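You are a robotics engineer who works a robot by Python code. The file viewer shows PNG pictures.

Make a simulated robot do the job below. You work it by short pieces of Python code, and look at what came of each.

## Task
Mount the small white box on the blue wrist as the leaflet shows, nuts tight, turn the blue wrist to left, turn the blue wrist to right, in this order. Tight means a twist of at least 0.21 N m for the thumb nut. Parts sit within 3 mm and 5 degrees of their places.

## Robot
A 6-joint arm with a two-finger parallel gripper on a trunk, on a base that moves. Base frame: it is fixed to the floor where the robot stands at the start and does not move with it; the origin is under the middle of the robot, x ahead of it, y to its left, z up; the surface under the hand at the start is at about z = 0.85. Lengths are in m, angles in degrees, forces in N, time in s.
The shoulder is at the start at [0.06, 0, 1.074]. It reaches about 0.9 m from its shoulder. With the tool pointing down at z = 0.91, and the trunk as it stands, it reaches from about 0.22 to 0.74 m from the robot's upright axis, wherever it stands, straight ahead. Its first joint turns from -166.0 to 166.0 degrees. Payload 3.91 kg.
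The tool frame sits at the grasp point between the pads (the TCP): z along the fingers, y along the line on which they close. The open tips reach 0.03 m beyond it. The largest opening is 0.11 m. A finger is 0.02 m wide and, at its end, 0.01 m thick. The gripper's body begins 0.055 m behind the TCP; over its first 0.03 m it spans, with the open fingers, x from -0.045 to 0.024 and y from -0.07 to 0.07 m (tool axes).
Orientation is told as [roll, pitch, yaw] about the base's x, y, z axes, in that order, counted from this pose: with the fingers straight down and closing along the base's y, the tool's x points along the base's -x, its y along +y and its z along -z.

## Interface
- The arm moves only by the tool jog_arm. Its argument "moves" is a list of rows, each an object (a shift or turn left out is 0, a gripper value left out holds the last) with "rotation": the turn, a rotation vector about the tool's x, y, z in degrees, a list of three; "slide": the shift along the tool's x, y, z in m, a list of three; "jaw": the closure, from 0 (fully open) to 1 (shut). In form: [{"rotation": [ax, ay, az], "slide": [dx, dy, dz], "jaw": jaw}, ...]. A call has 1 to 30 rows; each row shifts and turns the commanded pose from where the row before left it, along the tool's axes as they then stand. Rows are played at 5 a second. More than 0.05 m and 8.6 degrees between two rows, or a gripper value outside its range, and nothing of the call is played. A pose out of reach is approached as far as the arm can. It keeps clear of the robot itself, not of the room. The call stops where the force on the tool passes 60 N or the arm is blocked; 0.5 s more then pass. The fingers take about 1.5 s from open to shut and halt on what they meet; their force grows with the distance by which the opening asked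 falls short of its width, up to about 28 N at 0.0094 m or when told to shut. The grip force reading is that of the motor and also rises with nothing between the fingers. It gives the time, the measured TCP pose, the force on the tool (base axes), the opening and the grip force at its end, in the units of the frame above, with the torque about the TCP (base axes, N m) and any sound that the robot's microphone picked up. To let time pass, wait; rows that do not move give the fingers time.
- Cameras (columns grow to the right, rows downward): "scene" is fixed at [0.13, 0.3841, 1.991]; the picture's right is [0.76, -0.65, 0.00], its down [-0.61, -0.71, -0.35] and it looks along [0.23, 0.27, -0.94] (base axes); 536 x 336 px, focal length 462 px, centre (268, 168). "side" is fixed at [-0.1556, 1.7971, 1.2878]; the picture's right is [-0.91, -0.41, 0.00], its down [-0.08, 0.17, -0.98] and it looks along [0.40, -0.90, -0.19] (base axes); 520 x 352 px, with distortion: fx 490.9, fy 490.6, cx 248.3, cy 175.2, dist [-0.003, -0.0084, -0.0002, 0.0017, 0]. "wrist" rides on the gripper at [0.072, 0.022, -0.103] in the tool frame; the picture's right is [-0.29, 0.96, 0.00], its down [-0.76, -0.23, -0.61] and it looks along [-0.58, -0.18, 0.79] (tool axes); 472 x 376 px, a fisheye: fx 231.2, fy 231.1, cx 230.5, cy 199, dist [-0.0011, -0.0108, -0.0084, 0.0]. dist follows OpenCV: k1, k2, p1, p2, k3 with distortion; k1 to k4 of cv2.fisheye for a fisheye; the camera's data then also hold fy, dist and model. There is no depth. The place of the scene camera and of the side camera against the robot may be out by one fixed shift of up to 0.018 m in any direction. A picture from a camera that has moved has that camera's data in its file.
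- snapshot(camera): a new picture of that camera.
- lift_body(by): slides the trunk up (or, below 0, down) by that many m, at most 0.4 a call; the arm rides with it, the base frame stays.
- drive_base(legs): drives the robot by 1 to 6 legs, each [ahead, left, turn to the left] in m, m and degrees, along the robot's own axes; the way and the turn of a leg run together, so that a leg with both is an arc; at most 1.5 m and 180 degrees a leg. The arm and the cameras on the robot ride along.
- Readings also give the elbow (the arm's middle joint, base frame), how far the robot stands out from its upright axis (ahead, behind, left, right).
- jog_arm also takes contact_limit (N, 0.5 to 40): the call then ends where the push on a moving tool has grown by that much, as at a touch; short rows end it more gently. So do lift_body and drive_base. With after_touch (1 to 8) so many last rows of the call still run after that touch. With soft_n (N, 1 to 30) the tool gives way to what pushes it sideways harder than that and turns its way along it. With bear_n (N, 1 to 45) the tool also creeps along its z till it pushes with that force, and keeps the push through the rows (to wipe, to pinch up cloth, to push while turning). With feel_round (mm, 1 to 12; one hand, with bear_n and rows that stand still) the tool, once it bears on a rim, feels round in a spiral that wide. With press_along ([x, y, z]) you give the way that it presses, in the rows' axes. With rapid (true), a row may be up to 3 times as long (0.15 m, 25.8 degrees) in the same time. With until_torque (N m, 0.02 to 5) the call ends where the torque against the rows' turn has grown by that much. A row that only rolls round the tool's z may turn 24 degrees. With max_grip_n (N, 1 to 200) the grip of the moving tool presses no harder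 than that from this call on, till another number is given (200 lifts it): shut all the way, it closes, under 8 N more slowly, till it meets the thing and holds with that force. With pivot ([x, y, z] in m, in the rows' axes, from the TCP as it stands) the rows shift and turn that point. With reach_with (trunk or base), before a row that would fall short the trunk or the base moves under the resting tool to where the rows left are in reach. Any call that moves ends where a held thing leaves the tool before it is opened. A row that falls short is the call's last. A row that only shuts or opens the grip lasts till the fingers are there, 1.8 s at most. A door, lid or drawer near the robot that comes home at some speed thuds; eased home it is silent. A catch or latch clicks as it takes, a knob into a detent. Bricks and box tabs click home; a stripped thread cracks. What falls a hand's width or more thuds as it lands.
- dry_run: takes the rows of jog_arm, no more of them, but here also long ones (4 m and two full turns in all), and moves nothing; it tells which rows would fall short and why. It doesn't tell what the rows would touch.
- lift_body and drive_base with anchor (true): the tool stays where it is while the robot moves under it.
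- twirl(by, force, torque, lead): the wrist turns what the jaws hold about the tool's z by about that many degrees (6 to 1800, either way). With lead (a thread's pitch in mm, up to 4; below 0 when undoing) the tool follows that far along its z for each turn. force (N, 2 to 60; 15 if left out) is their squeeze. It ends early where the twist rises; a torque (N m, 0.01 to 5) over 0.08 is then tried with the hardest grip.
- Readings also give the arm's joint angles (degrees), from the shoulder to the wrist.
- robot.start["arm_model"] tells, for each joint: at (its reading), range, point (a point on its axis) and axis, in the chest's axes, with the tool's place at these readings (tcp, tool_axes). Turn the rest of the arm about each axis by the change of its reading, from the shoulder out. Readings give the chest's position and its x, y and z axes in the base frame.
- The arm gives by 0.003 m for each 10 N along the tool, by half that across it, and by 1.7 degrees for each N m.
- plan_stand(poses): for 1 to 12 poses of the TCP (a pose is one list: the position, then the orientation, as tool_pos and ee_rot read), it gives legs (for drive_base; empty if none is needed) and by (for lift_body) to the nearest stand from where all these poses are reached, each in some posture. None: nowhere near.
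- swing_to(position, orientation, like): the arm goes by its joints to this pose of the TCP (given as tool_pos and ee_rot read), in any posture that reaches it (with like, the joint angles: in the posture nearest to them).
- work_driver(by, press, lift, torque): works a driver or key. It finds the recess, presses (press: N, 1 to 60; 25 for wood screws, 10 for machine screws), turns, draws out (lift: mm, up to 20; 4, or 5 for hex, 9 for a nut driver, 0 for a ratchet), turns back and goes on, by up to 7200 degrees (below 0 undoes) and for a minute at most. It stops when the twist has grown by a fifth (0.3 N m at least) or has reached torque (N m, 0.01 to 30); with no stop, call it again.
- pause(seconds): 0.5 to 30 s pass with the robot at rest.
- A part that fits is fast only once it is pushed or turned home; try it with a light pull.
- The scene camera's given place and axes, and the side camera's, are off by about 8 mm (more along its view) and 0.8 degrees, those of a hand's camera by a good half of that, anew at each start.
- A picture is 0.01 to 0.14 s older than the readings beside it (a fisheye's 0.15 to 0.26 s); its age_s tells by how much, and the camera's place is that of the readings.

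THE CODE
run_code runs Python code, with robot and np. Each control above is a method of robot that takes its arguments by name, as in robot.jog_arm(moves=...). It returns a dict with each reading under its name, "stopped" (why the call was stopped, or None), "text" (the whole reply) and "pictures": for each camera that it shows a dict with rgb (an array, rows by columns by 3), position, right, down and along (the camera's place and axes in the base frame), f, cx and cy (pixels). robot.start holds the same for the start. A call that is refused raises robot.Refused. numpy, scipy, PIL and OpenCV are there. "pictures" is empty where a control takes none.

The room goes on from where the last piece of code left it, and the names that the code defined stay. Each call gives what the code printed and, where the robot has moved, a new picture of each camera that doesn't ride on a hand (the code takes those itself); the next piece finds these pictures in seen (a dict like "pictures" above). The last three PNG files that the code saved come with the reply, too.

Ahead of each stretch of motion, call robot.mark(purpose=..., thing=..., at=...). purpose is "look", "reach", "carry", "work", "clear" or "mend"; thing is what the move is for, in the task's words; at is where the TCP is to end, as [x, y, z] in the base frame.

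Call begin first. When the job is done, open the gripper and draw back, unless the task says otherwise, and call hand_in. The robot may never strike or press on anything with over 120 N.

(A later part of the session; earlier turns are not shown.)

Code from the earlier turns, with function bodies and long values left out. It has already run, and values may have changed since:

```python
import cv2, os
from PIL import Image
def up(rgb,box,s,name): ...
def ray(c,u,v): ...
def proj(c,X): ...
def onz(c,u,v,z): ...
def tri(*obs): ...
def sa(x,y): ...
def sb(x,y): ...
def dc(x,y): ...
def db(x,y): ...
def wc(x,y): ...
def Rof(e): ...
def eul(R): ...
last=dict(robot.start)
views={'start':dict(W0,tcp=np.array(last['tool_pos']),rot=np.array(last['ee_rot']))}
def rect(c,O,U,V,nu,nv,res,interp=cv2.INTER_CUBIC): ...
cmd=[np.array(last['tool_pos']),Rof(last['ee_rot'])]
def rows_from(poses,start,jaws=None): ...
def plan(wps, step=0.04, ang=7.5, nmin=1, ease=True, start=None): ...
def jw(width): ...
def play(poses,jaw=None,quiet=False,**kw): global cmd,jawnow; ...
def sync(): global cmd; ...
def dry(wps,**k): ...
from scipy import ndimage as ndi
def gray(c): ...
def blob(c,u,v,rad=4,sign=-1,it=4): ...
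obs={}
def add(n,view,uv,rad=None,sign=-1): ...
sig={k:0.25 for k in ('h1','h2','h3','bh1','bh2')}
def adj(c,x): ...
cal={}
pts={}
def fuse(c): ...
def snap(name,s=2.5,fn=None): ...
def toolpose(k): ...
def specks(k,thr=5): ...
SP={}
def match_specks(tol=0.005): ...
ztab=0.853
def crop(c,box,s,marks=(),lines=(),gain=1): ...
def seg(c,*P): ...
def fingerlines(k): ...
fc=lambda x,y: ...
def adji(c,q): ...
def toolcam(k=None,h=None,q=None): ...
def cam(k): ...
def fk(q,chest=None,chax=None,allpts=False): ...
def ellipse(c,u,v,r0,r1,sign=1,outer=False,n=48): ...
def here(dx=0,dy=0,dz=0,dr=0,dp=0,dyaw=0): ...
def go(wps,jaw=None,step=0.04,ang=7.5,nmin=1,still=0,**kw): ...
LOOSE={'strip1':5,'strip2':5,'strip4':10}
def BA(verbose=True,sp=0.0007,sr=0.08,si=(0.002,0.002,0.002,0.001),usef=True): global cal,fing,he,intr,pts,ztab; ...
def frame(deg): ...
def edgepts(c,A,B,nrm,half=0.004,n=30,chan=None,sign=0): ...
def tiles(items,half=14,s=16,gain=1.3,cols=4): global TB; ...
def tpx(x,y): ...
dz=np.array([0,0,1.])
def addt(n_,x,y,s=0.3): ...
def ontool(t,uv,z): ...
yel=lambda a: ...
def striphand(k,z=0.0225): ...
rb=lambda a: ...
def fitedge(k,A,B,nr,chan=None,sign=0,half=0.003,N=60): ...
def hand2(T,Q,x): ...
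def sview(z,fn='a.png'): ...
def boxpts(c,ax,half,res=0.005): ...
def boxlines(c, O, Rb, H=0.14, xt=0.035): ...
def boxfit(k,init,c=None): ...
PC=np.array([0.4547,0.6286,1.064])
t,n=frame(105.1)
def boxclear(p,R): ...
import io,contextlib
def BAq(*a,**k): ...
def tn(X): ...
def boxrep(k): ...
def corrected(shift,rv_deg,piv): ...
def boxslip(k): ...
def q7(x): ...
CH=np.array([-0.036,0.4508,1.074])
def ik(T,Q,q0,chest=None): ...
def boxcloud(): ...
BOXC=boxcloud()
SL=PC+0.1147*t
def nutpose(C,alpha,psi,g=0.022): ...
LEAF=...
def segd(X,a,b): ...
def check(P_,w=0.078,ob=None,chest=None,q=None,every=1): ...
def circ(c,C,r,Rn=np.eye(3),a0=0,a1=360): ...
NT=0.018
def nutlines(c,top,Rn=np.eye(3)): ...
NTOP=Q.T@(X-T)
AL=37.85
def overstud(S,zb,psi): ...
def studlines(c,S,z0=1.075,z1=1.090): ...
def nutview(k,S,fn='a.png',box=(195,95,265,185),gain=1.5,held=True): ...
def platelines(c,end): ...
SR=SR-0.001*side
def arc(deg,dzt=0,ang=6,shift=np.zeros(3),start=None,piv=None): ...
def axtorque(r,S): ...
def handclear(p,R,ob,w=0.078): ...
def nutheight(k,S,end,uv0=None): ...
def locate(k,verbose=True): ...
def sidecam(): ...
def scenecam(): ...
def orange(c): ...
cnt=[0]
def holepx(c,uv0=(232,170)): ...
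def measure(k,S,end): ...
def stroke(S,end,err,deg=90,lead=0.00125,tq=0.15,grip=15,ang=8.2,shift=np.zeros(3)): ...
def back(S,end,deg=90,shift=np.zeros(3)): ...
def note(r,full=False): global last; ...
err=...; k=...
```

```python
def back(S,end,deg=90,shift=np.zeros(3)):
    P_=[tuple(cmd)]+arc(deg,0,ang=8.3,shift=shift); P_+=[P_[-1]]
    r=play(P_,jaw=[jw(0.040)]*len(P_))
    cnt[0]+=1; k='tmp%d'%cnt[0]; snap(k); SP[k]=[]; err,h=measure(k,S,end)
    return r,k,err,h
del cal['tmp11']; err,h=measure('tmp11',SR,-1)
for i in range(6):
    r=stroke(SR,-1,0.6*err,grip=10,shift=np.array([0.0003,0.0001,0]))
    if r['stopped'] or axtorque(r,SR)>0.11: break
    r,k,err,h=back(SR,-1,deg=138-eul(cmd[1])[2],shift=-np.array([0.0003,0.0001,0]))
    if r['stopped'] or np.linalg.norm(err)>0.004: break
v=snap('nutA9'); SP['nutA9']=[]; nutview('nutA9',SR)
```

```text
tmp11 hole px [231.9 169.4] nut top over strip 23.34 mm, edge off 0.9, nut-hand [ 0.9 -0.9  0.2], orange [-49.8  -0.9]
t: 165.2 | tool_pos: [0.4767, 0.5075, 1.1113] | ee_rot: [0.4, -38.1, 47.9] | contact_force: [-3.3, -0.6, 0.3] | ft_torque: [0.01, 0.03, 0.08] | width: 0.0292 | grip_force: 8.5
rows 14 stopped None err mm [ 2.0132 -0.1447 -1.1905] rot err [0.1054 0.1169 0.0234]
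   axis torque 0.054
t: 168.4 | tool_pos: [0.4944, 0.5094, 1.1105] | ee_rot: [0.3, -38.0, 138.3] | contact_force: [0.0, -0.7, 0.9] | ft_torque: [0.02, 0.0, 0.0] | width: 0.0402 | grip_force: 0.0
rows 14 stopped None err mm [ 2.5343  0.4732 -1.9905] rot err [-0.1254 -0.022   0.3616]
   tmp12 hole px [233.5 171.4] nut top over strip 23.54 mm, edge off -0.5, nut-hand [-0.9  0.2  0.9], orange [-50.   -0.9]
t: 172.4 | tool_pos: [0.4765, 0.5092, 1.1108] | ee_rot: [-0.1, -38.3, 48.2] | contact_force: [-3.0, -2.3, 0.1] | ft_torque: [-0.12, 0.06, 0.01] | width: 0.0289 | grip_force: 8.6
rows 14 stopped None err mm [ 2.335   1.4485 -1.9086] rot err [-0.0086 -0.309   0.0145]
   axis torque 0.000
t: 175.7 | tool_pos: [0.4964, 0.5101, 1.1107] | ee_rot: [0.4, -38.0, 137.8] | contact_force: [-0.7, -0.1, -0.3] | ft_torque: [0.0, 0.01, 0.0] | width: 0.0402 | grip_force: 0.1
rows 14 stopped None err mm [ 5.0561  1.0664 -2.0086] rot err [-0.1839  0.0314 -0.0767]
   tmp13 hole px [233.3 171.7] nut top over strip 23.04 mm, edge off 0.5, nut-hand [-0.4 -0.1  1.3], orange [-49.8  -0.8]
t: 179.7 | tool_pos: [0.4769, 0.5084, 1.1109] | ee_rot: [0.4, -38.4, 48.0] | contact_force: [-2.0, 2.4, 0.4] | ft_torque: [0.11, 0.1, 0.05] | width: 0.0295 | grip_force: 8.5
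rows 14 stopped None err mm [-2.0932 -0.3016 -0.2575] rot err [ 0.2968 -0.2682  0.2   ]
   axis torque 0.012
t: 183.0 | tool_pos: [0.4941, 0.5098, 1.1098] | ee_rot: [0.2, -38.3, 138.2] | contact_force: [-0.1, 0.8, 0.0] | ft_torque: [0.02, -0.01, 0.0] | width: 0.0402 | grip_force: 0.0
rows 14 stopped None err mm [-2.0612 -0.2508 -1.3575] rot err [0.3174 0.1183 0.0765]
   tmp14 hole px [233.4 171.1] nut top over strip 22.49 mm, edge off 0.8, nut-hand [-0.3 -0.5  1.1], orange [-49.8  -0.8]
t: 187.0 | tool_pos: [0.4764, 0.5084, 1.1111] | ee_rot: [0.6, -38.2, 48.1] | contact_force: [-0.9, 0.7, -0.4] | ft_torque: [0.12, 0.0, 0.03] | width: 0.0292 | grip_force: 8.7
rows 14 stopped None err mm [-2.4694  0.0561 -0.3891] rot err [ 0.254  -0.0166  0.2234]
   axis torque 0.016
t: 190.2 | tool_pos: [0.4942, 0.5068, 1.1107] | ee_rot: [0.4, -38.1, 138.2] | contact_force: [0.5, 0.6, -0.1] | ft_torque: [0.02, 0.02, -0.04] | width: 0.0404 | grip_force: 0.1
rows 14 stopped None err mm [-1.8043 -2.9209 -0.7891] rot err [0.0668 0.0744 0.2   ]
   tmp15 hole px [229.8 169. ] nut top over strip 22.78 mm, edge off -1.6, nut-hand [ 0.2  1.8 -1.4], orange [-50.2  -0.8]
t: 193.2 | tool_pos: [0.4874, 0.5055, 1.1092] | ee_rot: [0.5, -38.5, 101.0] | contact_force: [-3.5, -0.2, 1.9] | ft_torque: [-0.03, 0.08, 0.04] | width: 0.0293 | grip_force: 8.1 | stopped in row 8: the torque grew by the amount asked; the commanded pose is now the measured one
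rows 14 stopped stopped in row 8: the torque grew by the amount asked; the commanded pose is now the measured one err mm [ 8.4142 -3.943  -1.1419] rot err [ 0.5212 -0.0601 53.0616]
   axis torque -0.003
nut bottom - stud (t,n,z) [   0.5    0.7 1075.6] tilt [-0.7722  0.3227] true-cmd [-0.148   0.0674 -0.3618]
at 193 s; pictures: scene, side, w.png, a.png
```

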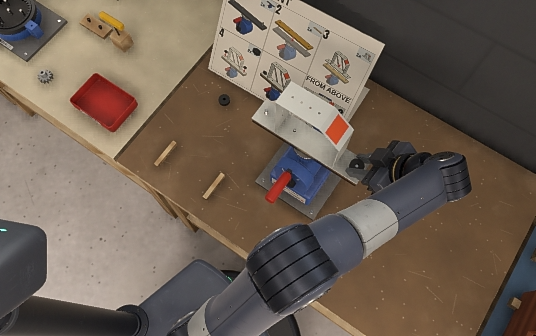

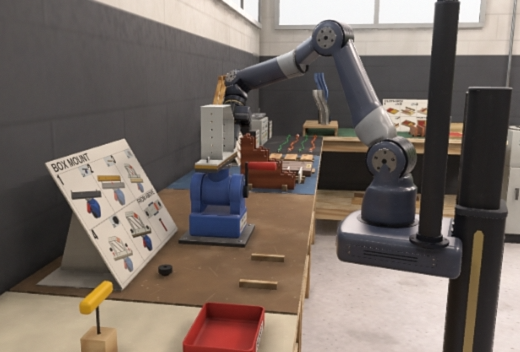

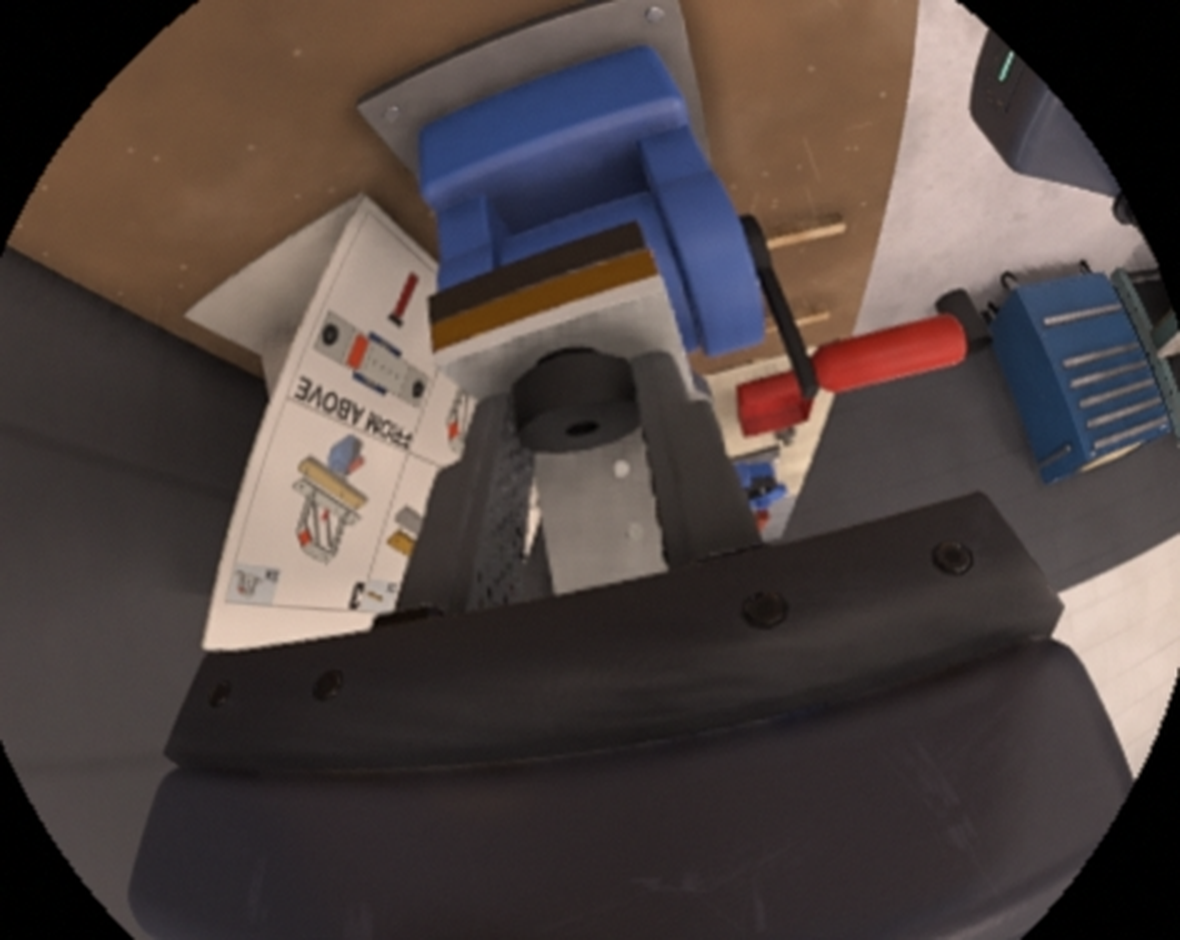

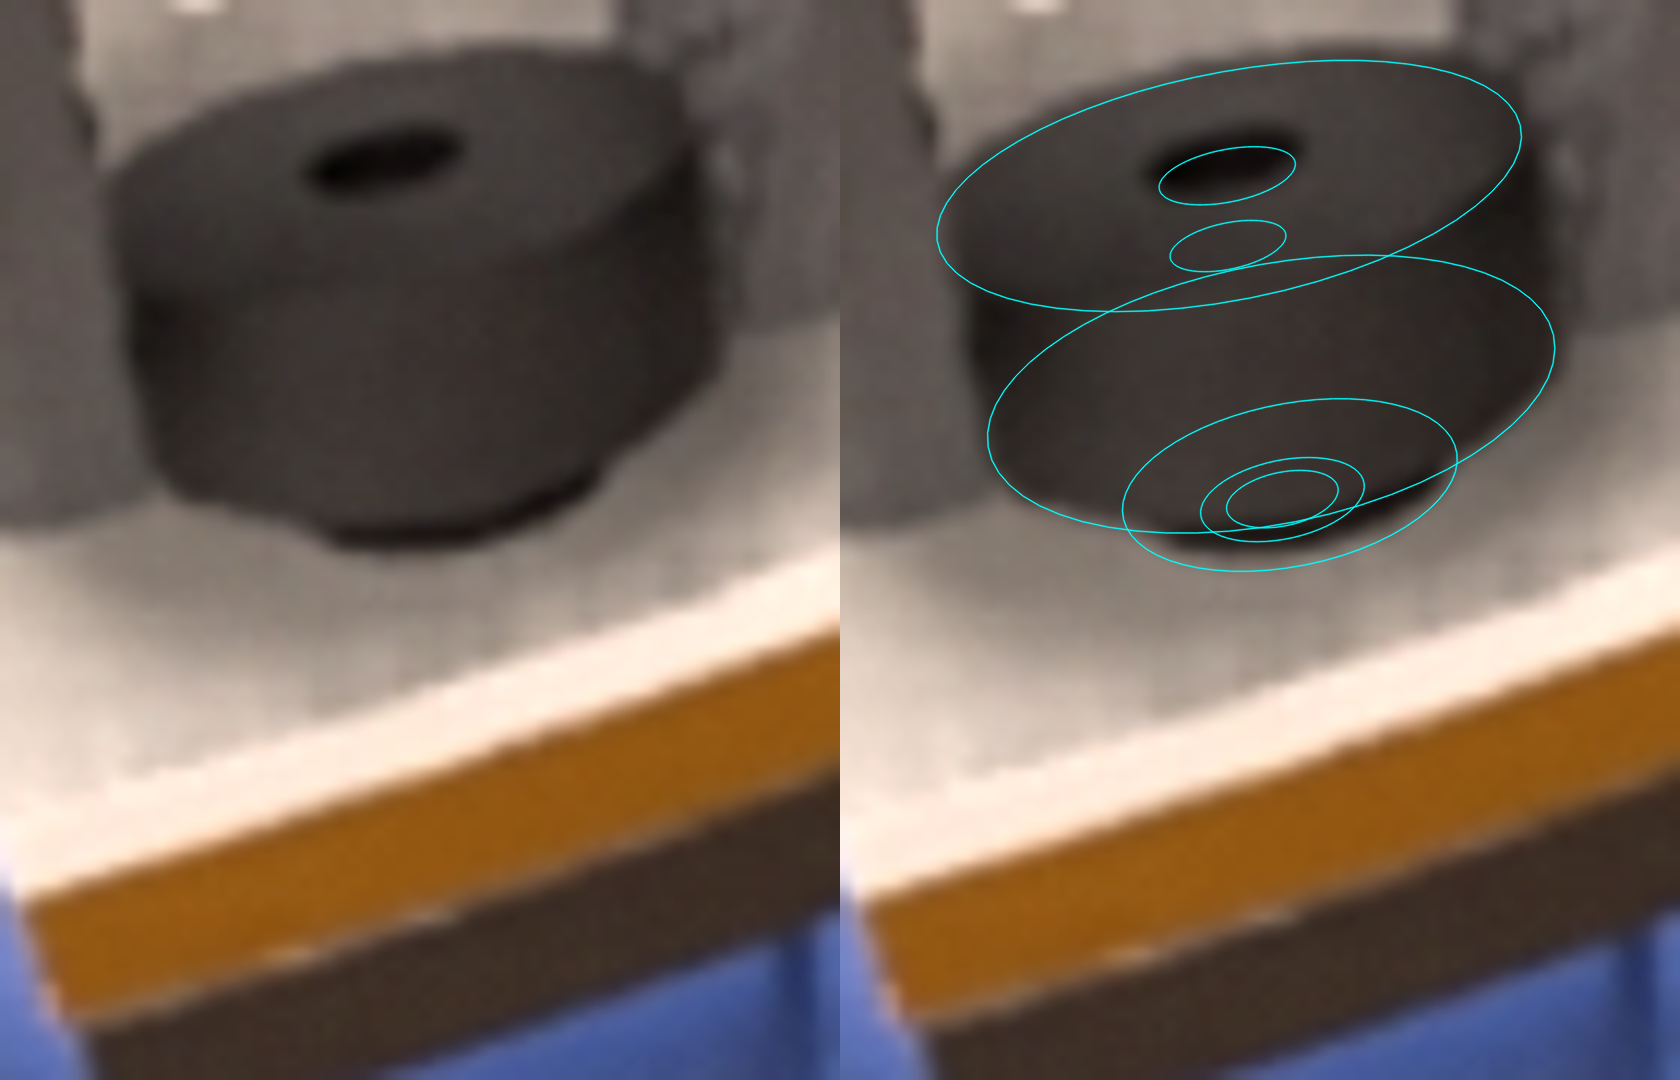

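```python
def tighten(S,target=0.30,stepdeg=4,nmax=8,psimin=50):
    for i in range(nmax):
        if eul(cmd[1])[2]-stepdeg<psimin: print('end of swing'); break
        P_=arc(-stepdeg,0,ang=2)
        r=play(P_,jaw=[1.0]*len(P_),max_grip_n=200); q=axtorque(r,S); print('   axis torque %.3f'%q)
        if q>target or r['stopped']: break
    return r
r=tighten(SR,target=0.2,nmax=4)
```

```text
t: 193.8 | tool_pos: [0.4859, 0.5053, 1.1084] | ee_rot: [0.7, -38.5, 97.8] | contact_force: [-1.5, -1.4, 1.3] | ft_torque: [-0.06, 0.02, 0.29] | width: 0.0291 | grip_force: 26.6
rows 2 stopped None err mm [-0.643  -0.0337 -0.8   ] rot err [-0.0202  0.1552  0.9245]
   axis torque 0.268
at 194 s; pictures: scene, side
```

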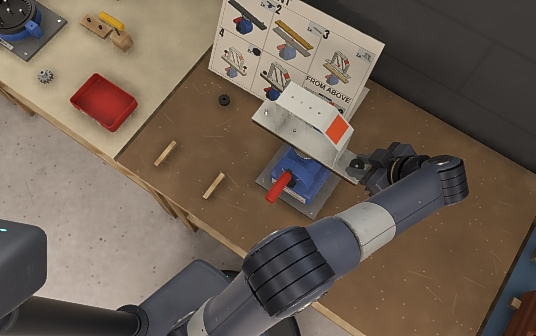

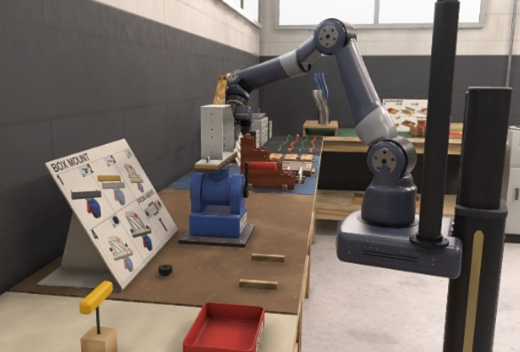

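```python
r=tighten(SR,target=0.3,nmax=1,stepdeg=3)
v=snap('nutA10'); SP['nutA10']=[]; measure('nutA10',SR,-1)
```

```text
t: 194.4 | tool_pos: [0.4867, 0.5054, 1.1087] | ee_rot: [0.5, -38.6, 94.8] | contact_force: [-2.5, -0.9, 1.3] | ft_torque: [0.01, -0.07, 0.37] | width: 0.0291 | grip_force: 26.5
rows 2 stopped None err mm [ 0.8061  0.1515 -0.5   ] rot err [0.0997 0.0077 0.8   ]
   axis torque 0.338
   nutA10 hole px [232.5 171. ] nut top over strip 22.13 mm, edge off 0.1, nut-hand [-0.1 -0.7  1. ], orange [-50.2  -0.7]
at 194 s; pictures: scene, side, w.png
```

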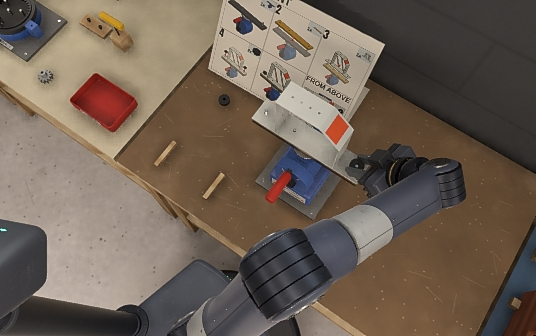

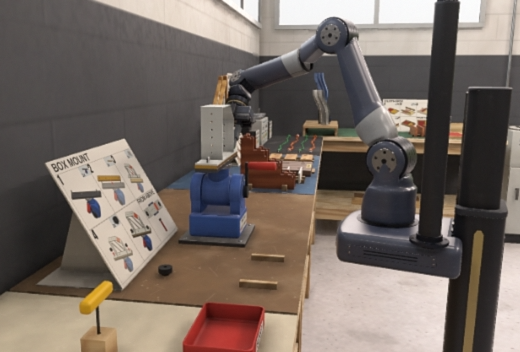

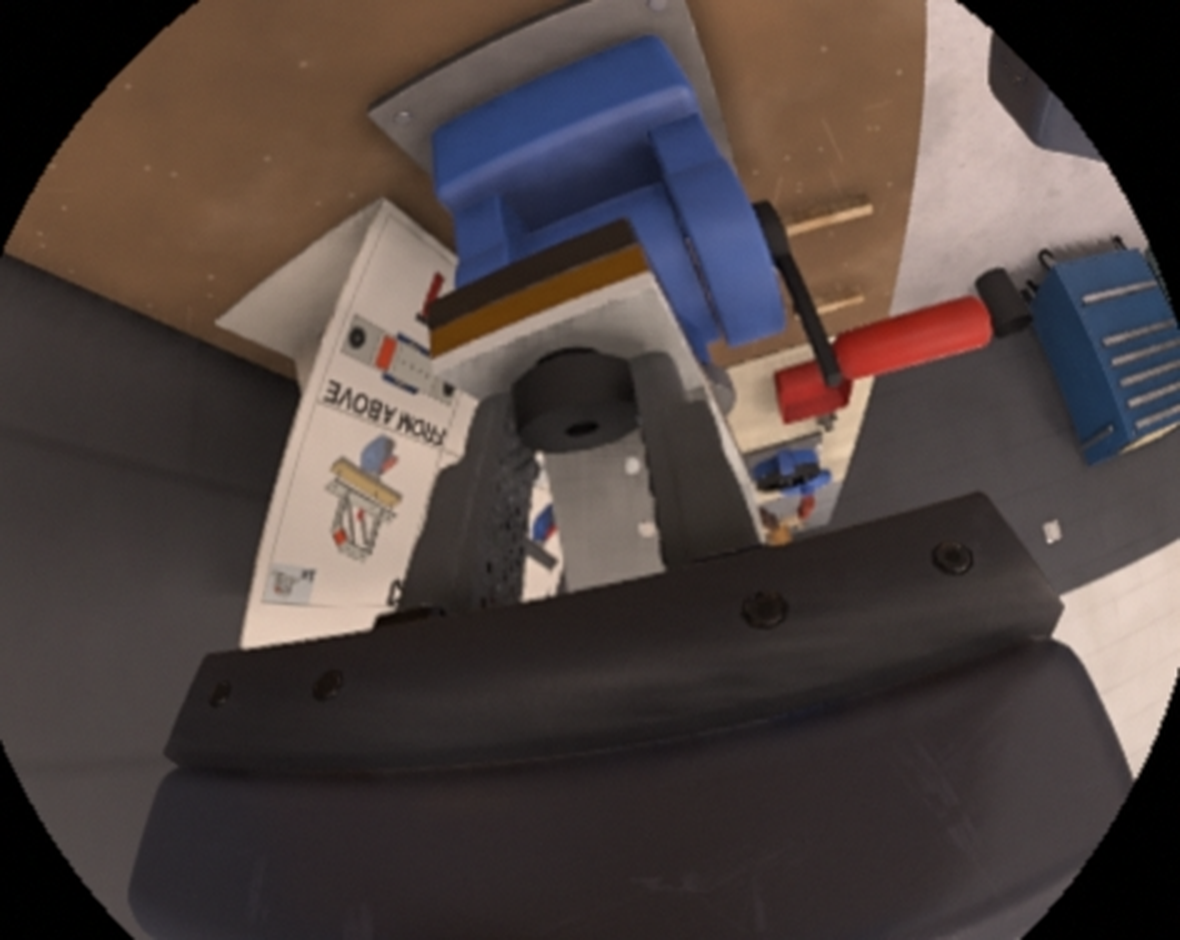

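```python
CH2=CH+np.array([-0.058,0.22,0])
q=np.array([-20,20,0,90,-40,50,70.])
for ps in (-15,-20,-25,-30,-75,-105,-110,-115,-120,-125):
    for zb in (1.077,1.098):
        wp=overstud(SL,zb,ps); print(ps,zb,end=' '); q=check([(np.array(wp[:3]),Rof(wp[3:]))],w=0.04,ob=np.vstack([BOXC,LEAF]),chest=CH2,q=q)
print(robot.plan_stand(poses=[overstud(SL,1.08,-25),overstud(SL,1.08,-115),[0.42,0.93,0.884,0,-38,-10]])['text'])
```

```text
-15 1.077 0 [0.413 0.742 1.11 ] [-18  12 102 -33  38  54] 0.00 hand [ 49   5   6 124  46] arm [362 296 109]
-15 1.098 0 [0.413 0.742 1.131] [-18  11 100 -31  41  51] 0.00 hand [ 49   6   6 124  57] arm [367 304 119]
-20 1.077 0 [0.413 0.743 1.11 ] [-20  13 101 -36  41  62] 0.00 hand [ 47   6  11 128  50] arm [359 291 113]
-20 1.098 0 [0.413 0.743 1.131] [-20  12  98 -34  44  59] 0.00 hand [ 47   6  11 128  61] arm [364 299 122]
-25 1.077 0 [0.414 0.744 1.11 ] [-21  14  99 -39  45  69] 0.00 hand [ 45   6  15 132  54] arm [355 286 117]
-25 1.098 0 [0.414 0.744 1.131] [-21  13  97 -36  48  66] 0.00 hand [ 45   7  15 132  64] arm [360 294 126]
-30 1.077 0 [0.414 0.745 1.11 ] [-22  16  98 -40  49  74] 0.00 hand [ 43   7  19 135  58] arm [351 280 120]
-30 1.098 0 [0.414 0.745 1.131] [-22  14  95 -38  52  71] 0.00 hand [ 43   7  19 135  67] arm [356 288 129]
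-75 1.077 0 [0.421 0.751 1.11 ] [-26  30  77 -38  82 109] 0.00 hand [ 25  25  50 156  89] arm [293 211 141]
-75 1.098 0 [0.421 0.751 1.131] [-26  29  75 -37  85 107] 0.00 hand [ 25  25  50 156  95] arm [298 217 149]
-105 1.077 0 [0.428 0.751 1.11 ] [-22  40  62 -30 102 127] 0.00 hand [ 12  37  31 137  70] arm [238 156 123]
-105 1.098 0 [0.428 0.751 1.131] [-22  39  60 -30 104 126] 0.00 hand [ 12  37  31 137  78] arm [244 161 131]
-110 1.077 0 [0.429 0.751 1.11 ] [-22  42  59 -28 104 131] 0.00 hand [ 10  39  27 131  66] arm [229 146 118]
-110 1.098 0 [0.429 0.751 1.131] [-22  41  57 -29 107 129] 0.00 hand [ 10  39  27 133  74] arm [234 152 126]
-115 1.077 0 [0.43  0.751 1.11 ] [-21  43  57 -27 107 134] 0.00 hand [  9  42  23 124  62] arm [219 137 112]
-115 1.098 0 [0.43  0.751 1.131] [-21  42  55 -27 110 132] 0.00 hand [  9  42  23 129  71] arm [224 143 120]
-120 1.077 0 [0.431 0.75  1.11 ] [-20  45  55 -25 110 137] 0.00 hand [  8  44  19 118  58] arm [210 128 105]
-120 1.098 0 [0.431 0.75  1.131] [-20  44  52 -25 113 136] 0.00 hand [  8  44  19 125  67] arm [214 133 113]
-125 1.077 0 [0.432 0.75  1.11 ] [-19  46  52 -23 112 141] 0.00 hand [  7  46  15 112  54] arm [201 118  98]
-125 1.098 0 [0.432 0.75  1.131] [-19  45  50 -24 115 139] 0.00 hand [  7  46  15 121  64] arm [205 124 107]
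legs: [[-0.075, 0.225, 0.0]]
by: 0.0
at 194 s; pictures: scene, side
```

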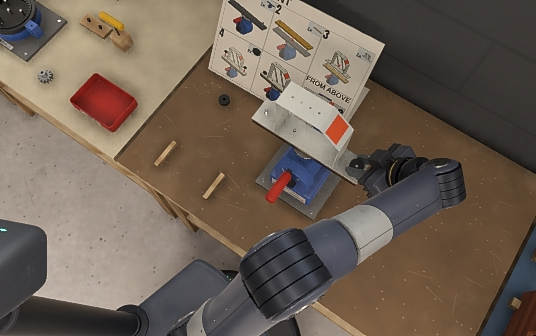

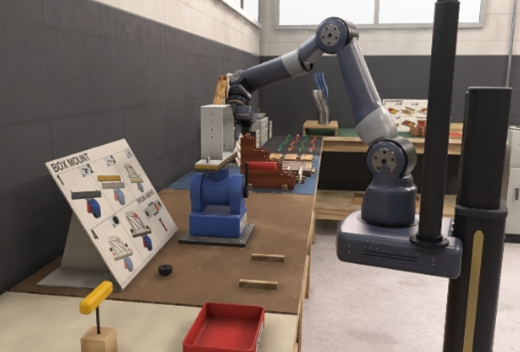

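```python
wps=[list(cmd[0]-0.04*cmd[1][:,2])+list(eul(cmd[1])),[0.42,0.475,1.16,0,-AL,72],[0.335,0.57,1.17,0,-AL,40]]
P1=plan(wps,step=0.04,ang=7.5); q=check(P1,w=0.047)
leg=np.array([-0.068,0.22,0])
for s in (0.25,0.5,0.75,1): check([(P1[-1][0]+s*leg,P1[-1][1])],w=0.047,chest=CH+s*leg,q=q)
N1=np.r_[pts['nut1'][:2],0.8655]; Tn,Qn=nutpose(N1,AL,-10)
wps2=[[0.315,0.87,1.08,0,-AL,8],list(Tn-0.055*Qn[:,2])+[0,-AL,-10]]
P2=plan(wps2,start=(P1[-1][0]+leg,P1[-1][1])); check(P2+[(Tn,Qn)],w=0.047,chest=CH+leg,q=q);
```

```text
0 [0.487 0.495 1.121] [  10   32   74   37   87 -110] 0.00 hand [ 19  19  59 133 115] arm [229 220 167]
1 [0.485 0.479 1.146] [  12   30   72   37   90 -109] 0.00 hand [ 42  40  84 161 142] arm [232 235 191]
2 [0.462 0.476 1.154] [  13   24   79   38   85 -105] 0.00 hand [ 44  44  88 167 146] arm [240 263 199]
3 [0.439 0.475 1.157] [  14   18   86   38   80 -101] 0.00 hand [ 50  51  92 176 150] arm [245 289 203]
4 [0.417 0.475 1.161] [ 15  12  93  39  76 -96] 0.00 hand [ 60  56  98 186 157] arm [248 314 210]
5 [0.396 0.483 1.164] [ 14   6  99  39  71 -89] 0.00 hand [ 68  55 101 189 160] arm [249 338 213]
6 [0.376 0.502 1.167] [ 10   0 104  38  65 -80] 0.00 hand [ 76  51 100 189 159] arm [249 352 213]
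7 [0.357 0.53  1.169] [  3  -7 109  35  57 -66] 0.00 hand [ 74  51  97 175 155] arm [249 367 211]
8 [0.342 0.556 1.17 ] [ -5 -11 112  29  51 -51] 0.00 hand [ 71  60  95 165 151] arm [249 379 208]
9 [0.335 0.57  1.17 ] [-10 -12 113  24  48 -41] 0.00 hand [ 71  64  94 162 149] arm [249 384 208]
0 [0.318 0.625 1.17 ] [-10 -12 113  24  48 -41] 0.00 hand [ 85  66  79 152 140] arm [247 383 205]
0 [0.301 0.68  1.17 ] [-10 -12 113  24  48 -41] 0.00 hand [104  68  81 155 142] arm [252 387 207]
0 [0.284 0.735 1.17 ] [-10 -12 113  24  48 -41] 0.00 hand [132  87  84 175 145] arm [267 397 209]
0 [0.267 0.79  1.17 ] [-10 -12 113  24  48 -41] 0.00 hand [161 118 108 209 163] arm [291 415 221]
0 [0.27  0.796 1.165] [-13 -12 113  21  45 -34] 0.00 hand [159 114 109 214 163] arm [291 413 221]
1 [0.276 0.809 1.154] [-19 -10 114  12  39 -19] 0.00 hand [154 107 110 224 162] arm [291 407 221]
2 [0.285 0.826 1.138] [-26  -7 115  -2  34   2] 0.00 hand [149  99 115 231 162] arm [291 396 220]
3 [0.296 0.844 1.117] [-32  -1 114 -17  31  26] 0.00 hand [148  94 122 223 165] arm [291 382 221]
4 [0.31  0.863 1.091] [-37   6 113 -32  31  50] 0.00 hand [152  96 120 217 172] arm [291 358 224]
5 [0.324 0.881 1.061] [-40  13 111 -43  31  68] 0.00 hand [162 104 105 198 168] arm [290 330 228]
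6 [0.339 0.897 1.03 ] [-42  21 108 -51  32  82] 0.00 hand [175 116  96 160 155] arm [287 306 216]
7 [0.353 0.911 0.998] [-43  28 105 -57  32  92] 0.00 hand [155 133  99 123 147] arm [283 285 207]
8 [0.368 0.924 0.966] [-43  35 101 -61  33 100] 0.00 hand [124 143 109  89 137] arm [278 268 195]
9 [0.38  0.933 0.94 ] [-43  40  98 -63  33 105] 0.00 hand [ 98 119 121  63 114] arm [273 256 167]
10 [0.385 0.937 0.926] [-43  43  97 -64  33 107] 0.00 hand [ 86 107 117  53 104] arm [270 251 153]
11 [0.419 0.931 0.883] [-40  50  92 -70  30 111] 0.00 hand [ 38  62  88  54 101] arm [253 224 127]
at 194 s; pictures: none, as the robot has not moved
```

```python
robot.mark(purpose='clear',thing='thumb nut',at=[float(x) for x in wps[0][:3]])
r=play([tuple(cmd)],jaw=[jw(0.047)])
robot.mark(purpose='reach',thing='second thumb nut',at=[float(x) for x in Tn])
r=play(P1)
r=note(robot.drive_base(legs=[[-0.068,0.22,0]]),True); sync(); CH=np.array(r['chest position'])
if not r['stopped']:
    P2=plan(wps2); r=play(P2+[P2[-1]]*2)
    v=snap('nutB1')
```

```text
t: 195.2 | tool_pos: [0.4864, 0.5065, 1.1086] | ee_rot: [0.6, -38.5, 94.3] | contact_force: [-0.4, -0.2, 0.7] | mean force: [-0.45, -0.11, 0.33] | ft_torque: [0.01, 0.02, 0.0] | width: 0.047 | grip_force: 0.1
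rows 1 stopped None err mm [ 0.5061  1.2515 -0.6   ] rot err [-0.0057  0.0781  0.3623]
t: 198.3 | tool_pos: [0.3362, 0.5705, 1.1692] | ee_rot: [-0.4, -38.2, 40.6] | contact_force: [0.2, -0.3, 0.0] | ft_torque: [0.03, -0.01, 0.02] | width: 0.047 | grip_force: 0.1
rows 10 stopped None err mm [ 1.2  0.5 -0.8] rot err [-0.0139 -0.4707  0.3536]
t: 200.1
tool_pos: [0.2694, 0.786, 1.1682]
ee_rot: [-0.4, -38.1, 40.5]
contact_force: [-0.1, -0.3, 0.3]
ft_torque: [0.01, -0.03, 0.01]
width: 0.047
grip_force: 0.0
joint angles: [-10.1, -12.0, 0.0, 113.0, 24.5, 47.4, -41.8]
elbow: [-0.1467, 0.6484, 1.4239]
trunk travel left (down, up): [-0.514, 0.076]
robot x, y, heading: [-0.1038, 0.6694, 0.1]
stands out: [0.415, 0.296, 0.296, 0.296]
chest position: [-0.104, 0.6676, 1.0729]
chest axes: [[1.0, 0.0008, -0.0001], [-0.0008, 1.0, 0.0], [0.0001, 0.0, 1.0]]
t: 203.3 | tool_pos: [0.3819, 0.938, 0.9262] | ee_rot: [-0.1, -37.9, -9.9] | contact_force: [-0.1, 0.7, 0.1] | mean force: [0.21, -0.09, 0.09] | ft_torque: [0.02, 0.0, 0.0] | width: 0.047 | grip_force: 0.0
rows 13 stopped None err mm [-3.4396  0.8081 -0.1007] rot err [-0.0864 -0.0356  0.0386]
at 203 s; pictures: scene, side, w.png
```

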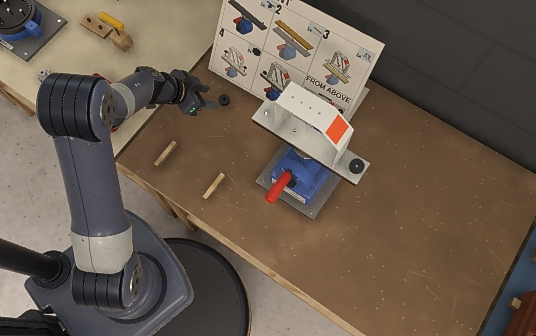

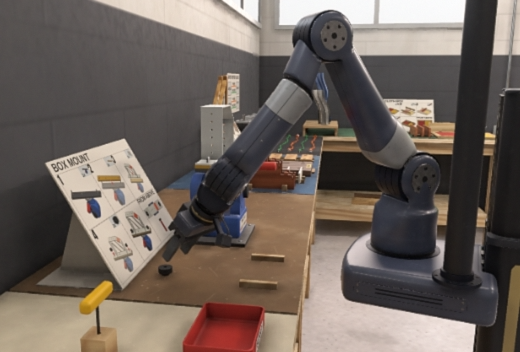

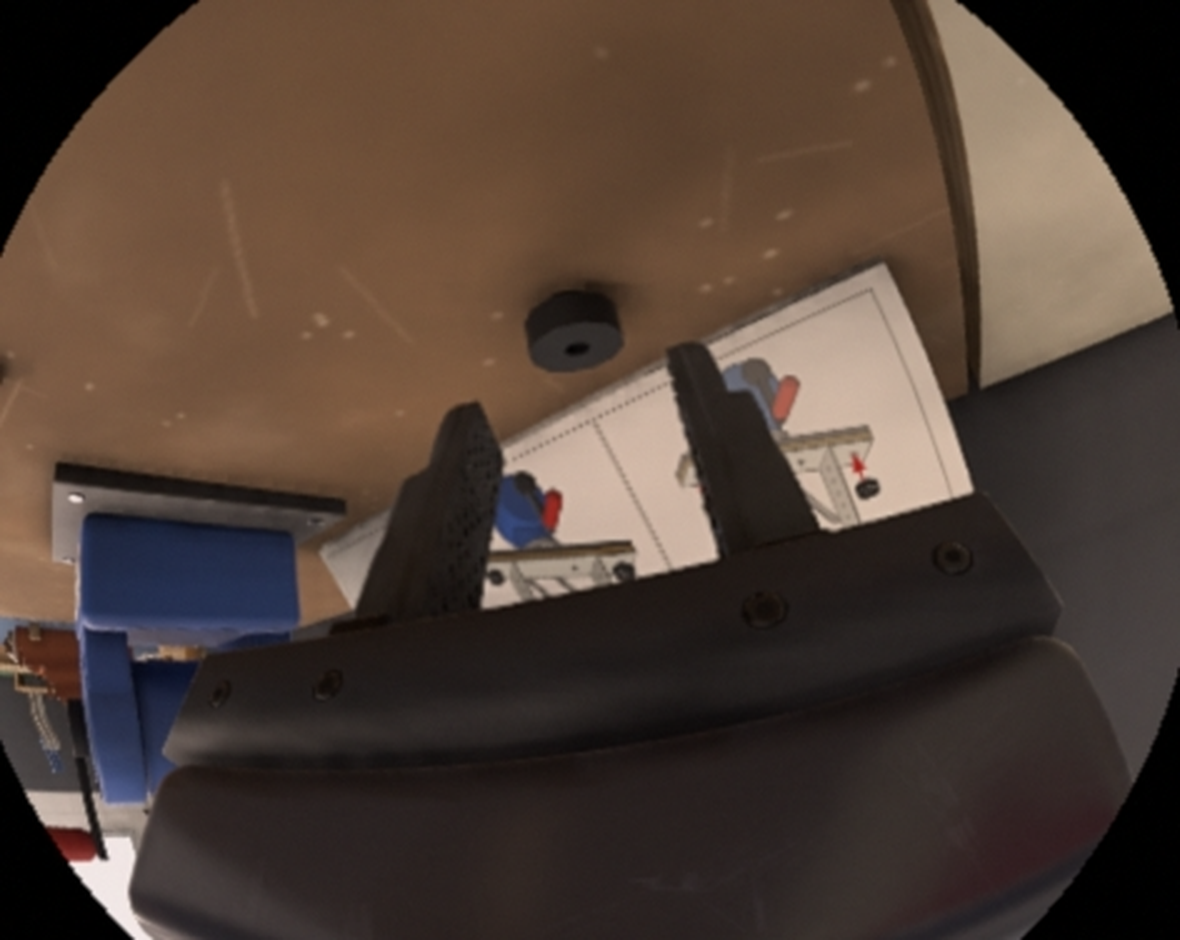

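```python
for k in ('nutA6','nutA7','nutA8'): SP[k]=[]
add('nut1','nutB1',wc(577,348),7); sig[('nut1','nutB1')]=0.3; LOOSE['nutB1']=1.5
match_specks(0.005); 
def BAq(*a,show=(),**k):
    f=io.StringIO()
    with contextlib.redirect_stdout(f): BA(*a,**k)
    L=f.getvalue().split('\n'); names=list(views)[-2:]
    print('\n'.join(l for l in L if l and (l.split()[0] not in views or l.split()[0] in names)))
BAq(['nut1','sLt'])
c=cam('nutB1'); T,Q=toolpose('nutB1');print(T,eul(Q),T-cmd[0]); X=onz(c,*obs['nut1']['nutB1'],ztab+0.018); print(X)
Image.fromarray(crop(c,(200,105,260,160),14,lines=nutlines(c,X),gain=3)).save('a.png')
```

```text
specks 98 {'start': 50, 'stand': 51, 'pass1': 43, 'strip1': 18, 'S': 112, 'strip2': 12, 'strip3': 9, 'strip4': 19, 'strip5': 11, 'strip6': 10, 'strip7': 11, 'carry1': 12, 'over1': 22, 'over2': 26, 'over3': 29, 'box1': 47, 'box2': 40, 'box3': 41, 'box4': 40, 'box5': 21, 'box6': 18, 'box7': 19, 'box8': 21, 'nutA1': 26, 'nutA2': 16, 'nutA3': 18, 'nutA4': 11, 'nutA5': 13, 'tmp1': 0, 'tmp2': 0, 'tmp3': 0, 'tmp4': 0, 'tmp5': 0, 'tmp6': 0, 'tmp7': 0, 'tmp8': 0, 'tmp9': 0, 'tmp10': 0, 'tmp11': 0, 'tmp12': 0, 'tmp13': 0, 'tmp14': 0, 'tmp15': 0, 'nutA9': 0, 'nutA10': 0, 'nutA6': 0, 'nutA7': 0, 'nutA8': 0, 'nutB1': 40}
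cost 499 n 1039 he mm [-0.9  2.4  3.6] deg [-0.36  0.07  0.07] sd [0.2 0.4 0.5] [0.06 0.08 0.04] ztab 0.8507 0.0005 intr [ 0.0004  0.0032 -0.0003 -0.0006] fing [-0.0002  0.0012 -0.0008]
nutB1 15 rms 0.11 [ 1.4  0.8 -0.5] [0.09 0.03 0.02]
nut1 [0.4318 0.929  0.8685] [1.1 0.5 0.8] max res 0.4
sLt [0.4245 0.7394 1.0912] [0.5 0.4 0.7] max res 0.4
[0.3838 0.9394 0.9262] [ -0.0517 -37.8026  -9.971 ] [-0.0015  0.0022 -0.0001]
[0.4315 0.9291 0.8687]
at 203 s; pictures: a.png
```

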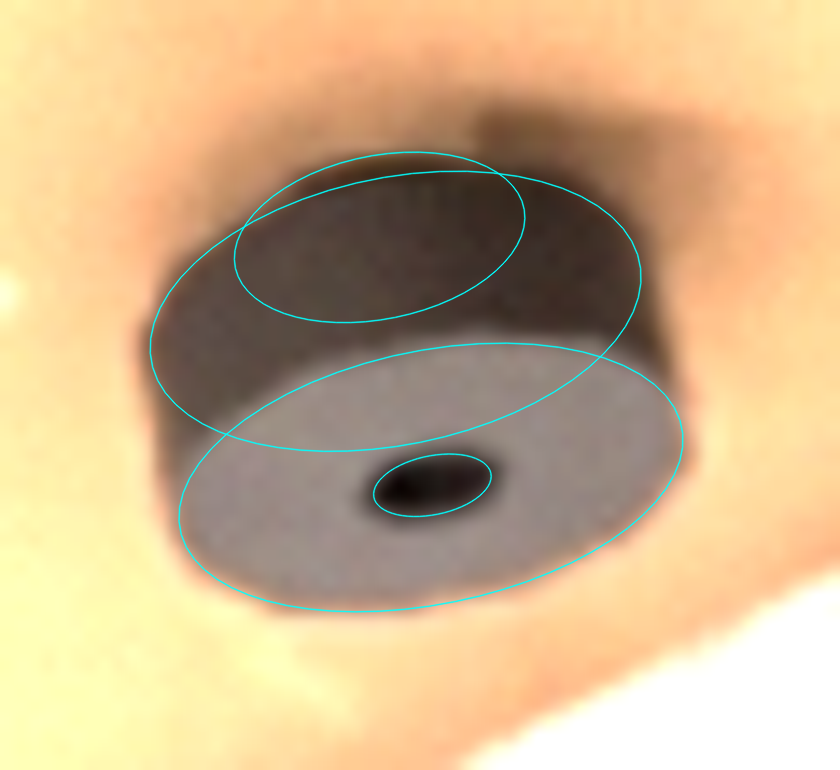

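```python
off=T-cmd[0]; cmd=[T.copy(),cmd[1]]
Qn=Rof([0,-AL,-10]); Tn=(pts['nut1']+X)/2-Qn@NTOP+0.0005*dz
r=go([list(Tn)+[0,-AL,-10]],step=0.015,jaw=jw(0.04),still=1)
v=snap('nutB2',fn='a.png'); print(holepx(v)); LOOSE['nutB2']=5; SP['nutB2']=[]
if not r['stopped'] and np.linalg.norm(r['contact_force'])<2.5:
    r=play([tuple(cmd)]*2,jaw=[1.0]*2,max_grip_n=20)
    v=snap('nutB3'); print(holepx(v))
```

```text
t: 204.6 | tool_pos: [0.4192, 0.9302, 0.8849] | ee_rot: [0.1, -37.9, -10.2] | contact_force: [0.1, 0.9, -0.4] | ft_torque: [-0.01, 0.01, 0.02] | width: 0.0399 | grip_force: 0.1
rows 6 stopped None err mm [-0.2738 -0.7092  0.4072] rot err [ 0.0689 -0.0631 -0.1386]
(np.float64(232.69912041249623), np.float64(164.24507127691842))
t: 205.9 | tool_pos: [0.419, 0.9307, 0.8845] | ee_rot: [-0.1, -37.8, -10.1] | contact_force: [0.7, 0.8, 0.7] | mean force: [-0.02, -0.11, -0.04] | ft_torque: [-0.01, 0.01, 0.03] | width: 0.0308 | grip_force: 16.7
rows 2 stopped None err mm [-0.4738 -0.2092  0.0072] rot err [-0.0691  0.063  -0.1613]
(np.float64(231.81609748276412), np.float64(168.10386403719735))
at 206 s; pictures: scene, side, a.png, w.png
```

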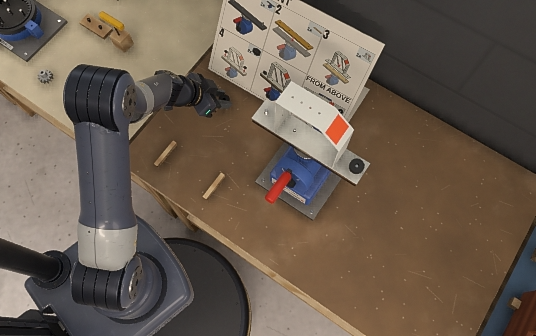

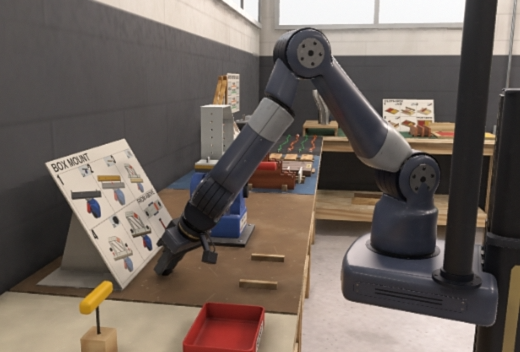

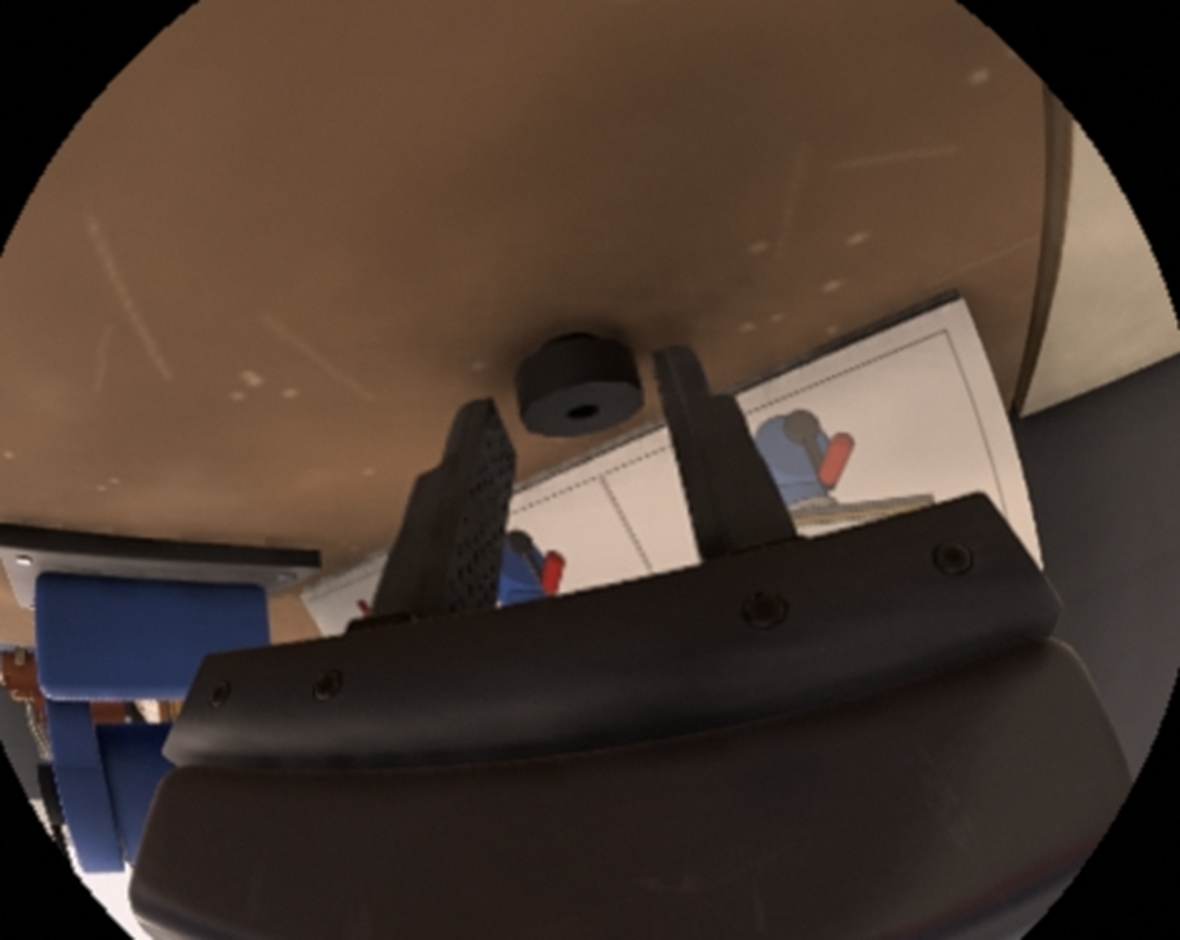

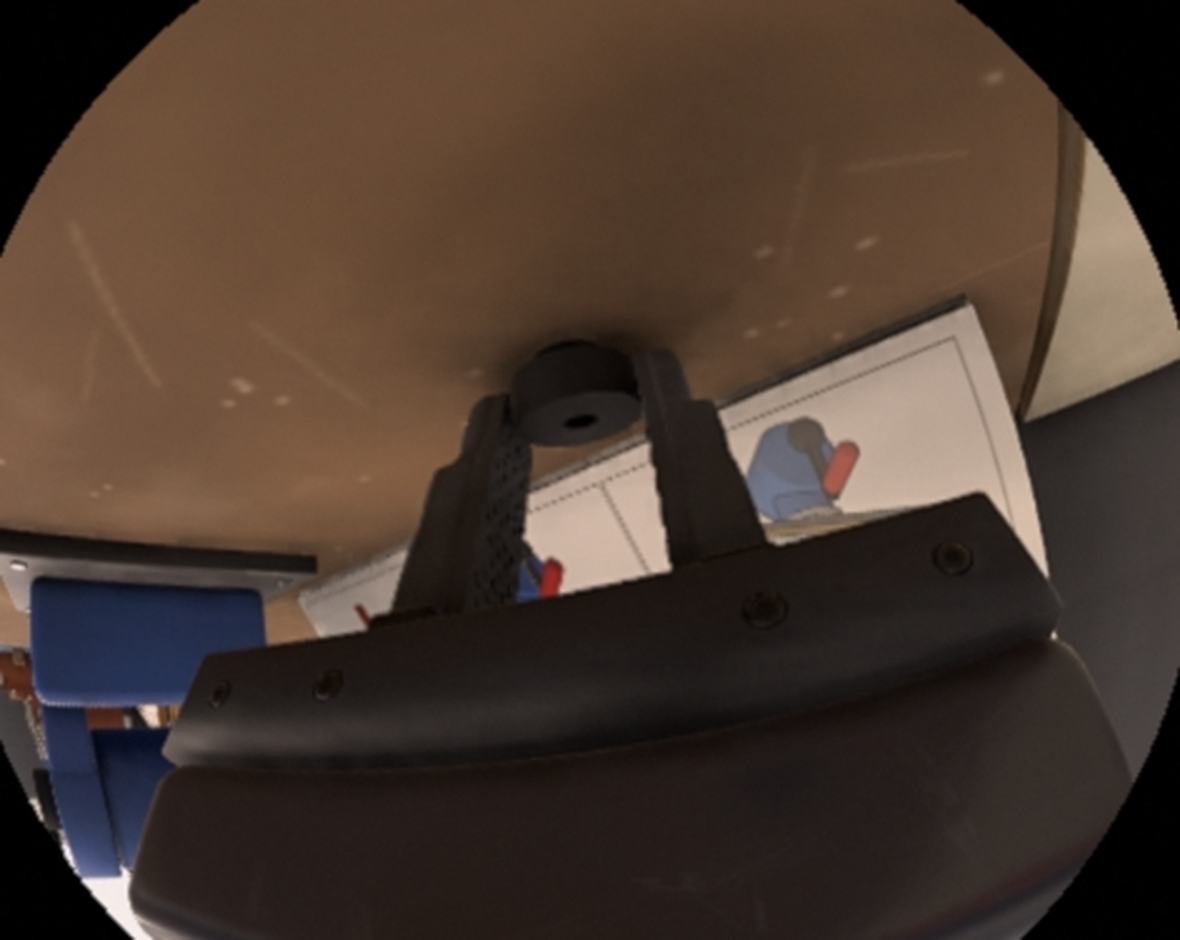

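```python
locate('nutB3'); T,Q=toolpose('nutB3'); uv=holepx(views['nutB3'])
o,d=ray(cam('nutB3'),*uv); X=o+d*((pts['nut1']-o)@d); NTOP_A=NTOP.copy()
NTOP=Q.T@(X-T); NAX=Q.T@dz; NBOT=NTOP-NT*NAX; print(NTOP,Q.T@(pts['nut1']-T),NAX)
SL=np.r_[pts['sLt'][:2],1.064]-0.0003*t
wps=[list(cmd[0]+[-0.006,-0.003,0.05])+[0,-AL,-11],[0.385,0.86,1.11,0,-AL,-24],[0.40,0.78,1.148,0,-AL,-28],overstud(SL,1.099,-28)]
P_=plan(wps,step=0.035); check(P_,w=0.031)
robot.mark(purpose='carry',thing='second thumb nut',at=[float(x) for x in overstud(SL,1.083,-28)[:3]])
r=play(P_+[P_[-1]]*2)
v=snap('nutB4'); print(holepx(v)); locate('nutB4'); nutview('nutB4',SL)
def studrect(k,S,fn='b.png'):
    c=cam(k); T,Q=toolpose(k); top=T+Q@NTOP
    im=rect(scenecam(),np.r_[S[:2],top[2]],-t,-n,600,600,0.0001); im=np.clip(im*2.,0,255).astype(np.uint8); cv2.circle(im,(300,300),150,(0,255,0),1); cv2.circle(im,(300,300),40,(0,255,0),1)
    out=[im]
    for cc in (sidecam(),c):
        v_=cc['position']-np.r_[S[:2],1.083]; v_[2]=0; v_/=np.linalg.norm(v_); side=np.cross(dz,v_)
        im2=rect(cc,np.r_[S[:2],1.095],side,-dz,600,600,0.0001); im2=np.clip(im2*1.3,0,255).astype(np.uint8)
        for x in (260,300,340): cv2.line(im2,(x,0),(x,600),(0,255,0),1)
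        out.append(im2)
    Image.fromarray(np.hstack(out)).save(fn); return v_,side
v_,side=studrect('nutB4',SL); print(v_,side)
```

```text
nutB3 specks 10 [-0.2 -0.4  0. ]
[0.0002 0.0002 0.021 ] [0.0001 0.0009 0.0211] [-0.6132 -0.0005 -0.7899]
0 [0.418 0.931 0.898] [-40  48  92 -67  31 107] 0.00 hand [ 49  65  95  60 109] arm [258 225 139]
1 [0.415 0.929 0.924] [-40  45  93 -62  33 102] 0.00 hand [ 64  81 110  73 124] arm [263 231 160]
2 [0.41  0.925 0.956] [-41  40  93 -57  36  97] 0.00 hand [ 85 102 104  90 139] arm [268 240 185]
3 [0.405 0.918 0.988] [-41  36  93 -52  39  93] 0.00 hand [106 124  96 113 140] arm [273 251 193]
4 [0.399 0.909 1.019] [-41  32  93 -49  43  90] 0.00 hand [128 122  92 140 146] arm [278 262 204]
5 [0.393 0.898 1.049] [-40  28  93 -46  47  87] 0.00 hand [142 106  95 168 156] arm [281 273 216]
6 [0.388 0.883 1.079] [-40  24  92 -43  52  85] 0.00 hand [125  91 105 198 170] arm [284 284 227]
7 [0.385 0.864 1.105] [-38  21  92 -41  55  82] 0.00 hand [107  75 117 200 161] arm [286 293 221]
8 [0.387 0.839 1.127] [-36  18  91 -40  57  79] 0.00 hand [ 88  61  95 191 144] arm [287 298 208]
9 [0.393 0.81  1.141] [-32  16  91 -39  58  76] 0.00 hand [ 71  49  70 178 124] arm [288 301 189]
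10 [0.4   0.779 1.148] [-27  14  92 -37  56  72] 0.00 hand [ 53  37  46 161 102] arm [288 301 166]
11 [0.409 0.755 1.14 ] [-23  14  93 -37  53  69] 0.00 hand [ 29  22  27 140  79] arm [288 296 142]
12 [0.413 0.745 1.134] [-22  15  94 -37  51  68] 0.00 hand [ 17  10  18 129  68] arm [287 291 129]
t: 209.0 | tool_pos: [0.4128, 0.7432, 1.1346] | ee_rot: [0.0, -37.6, -28.2] | contact_force: [-0.9, -0.4, -0.2] | mean force: [-0.19, -0.13, -0.21] | ft_torque: [0.0, 0.0, 0.03] | width: 0.0308 | grip_force: 16.5
rows 15 stopped None err mm [-0.4467 -1.7144  0.8962] rot err [ 0.1178  0.2205 -0.2   ]
(np.float64(231.65325769296888), np.float64(168.26628846484442))
nutB4 specks 7 [ 0.9 -0.2 -0.1]
nut bottom - stud (t,n,z) [  -1.4   -0.3 1099.3] tilt [-0.1149  0.0535] true-cmd [ 0.1789 -1.4652  0.3166]
[-0.8037  0.595   0.    ] [-0.595  -0.8037  0.    ]
at 209 s; pictures: scene, side, w.png, a.png, b.png
```

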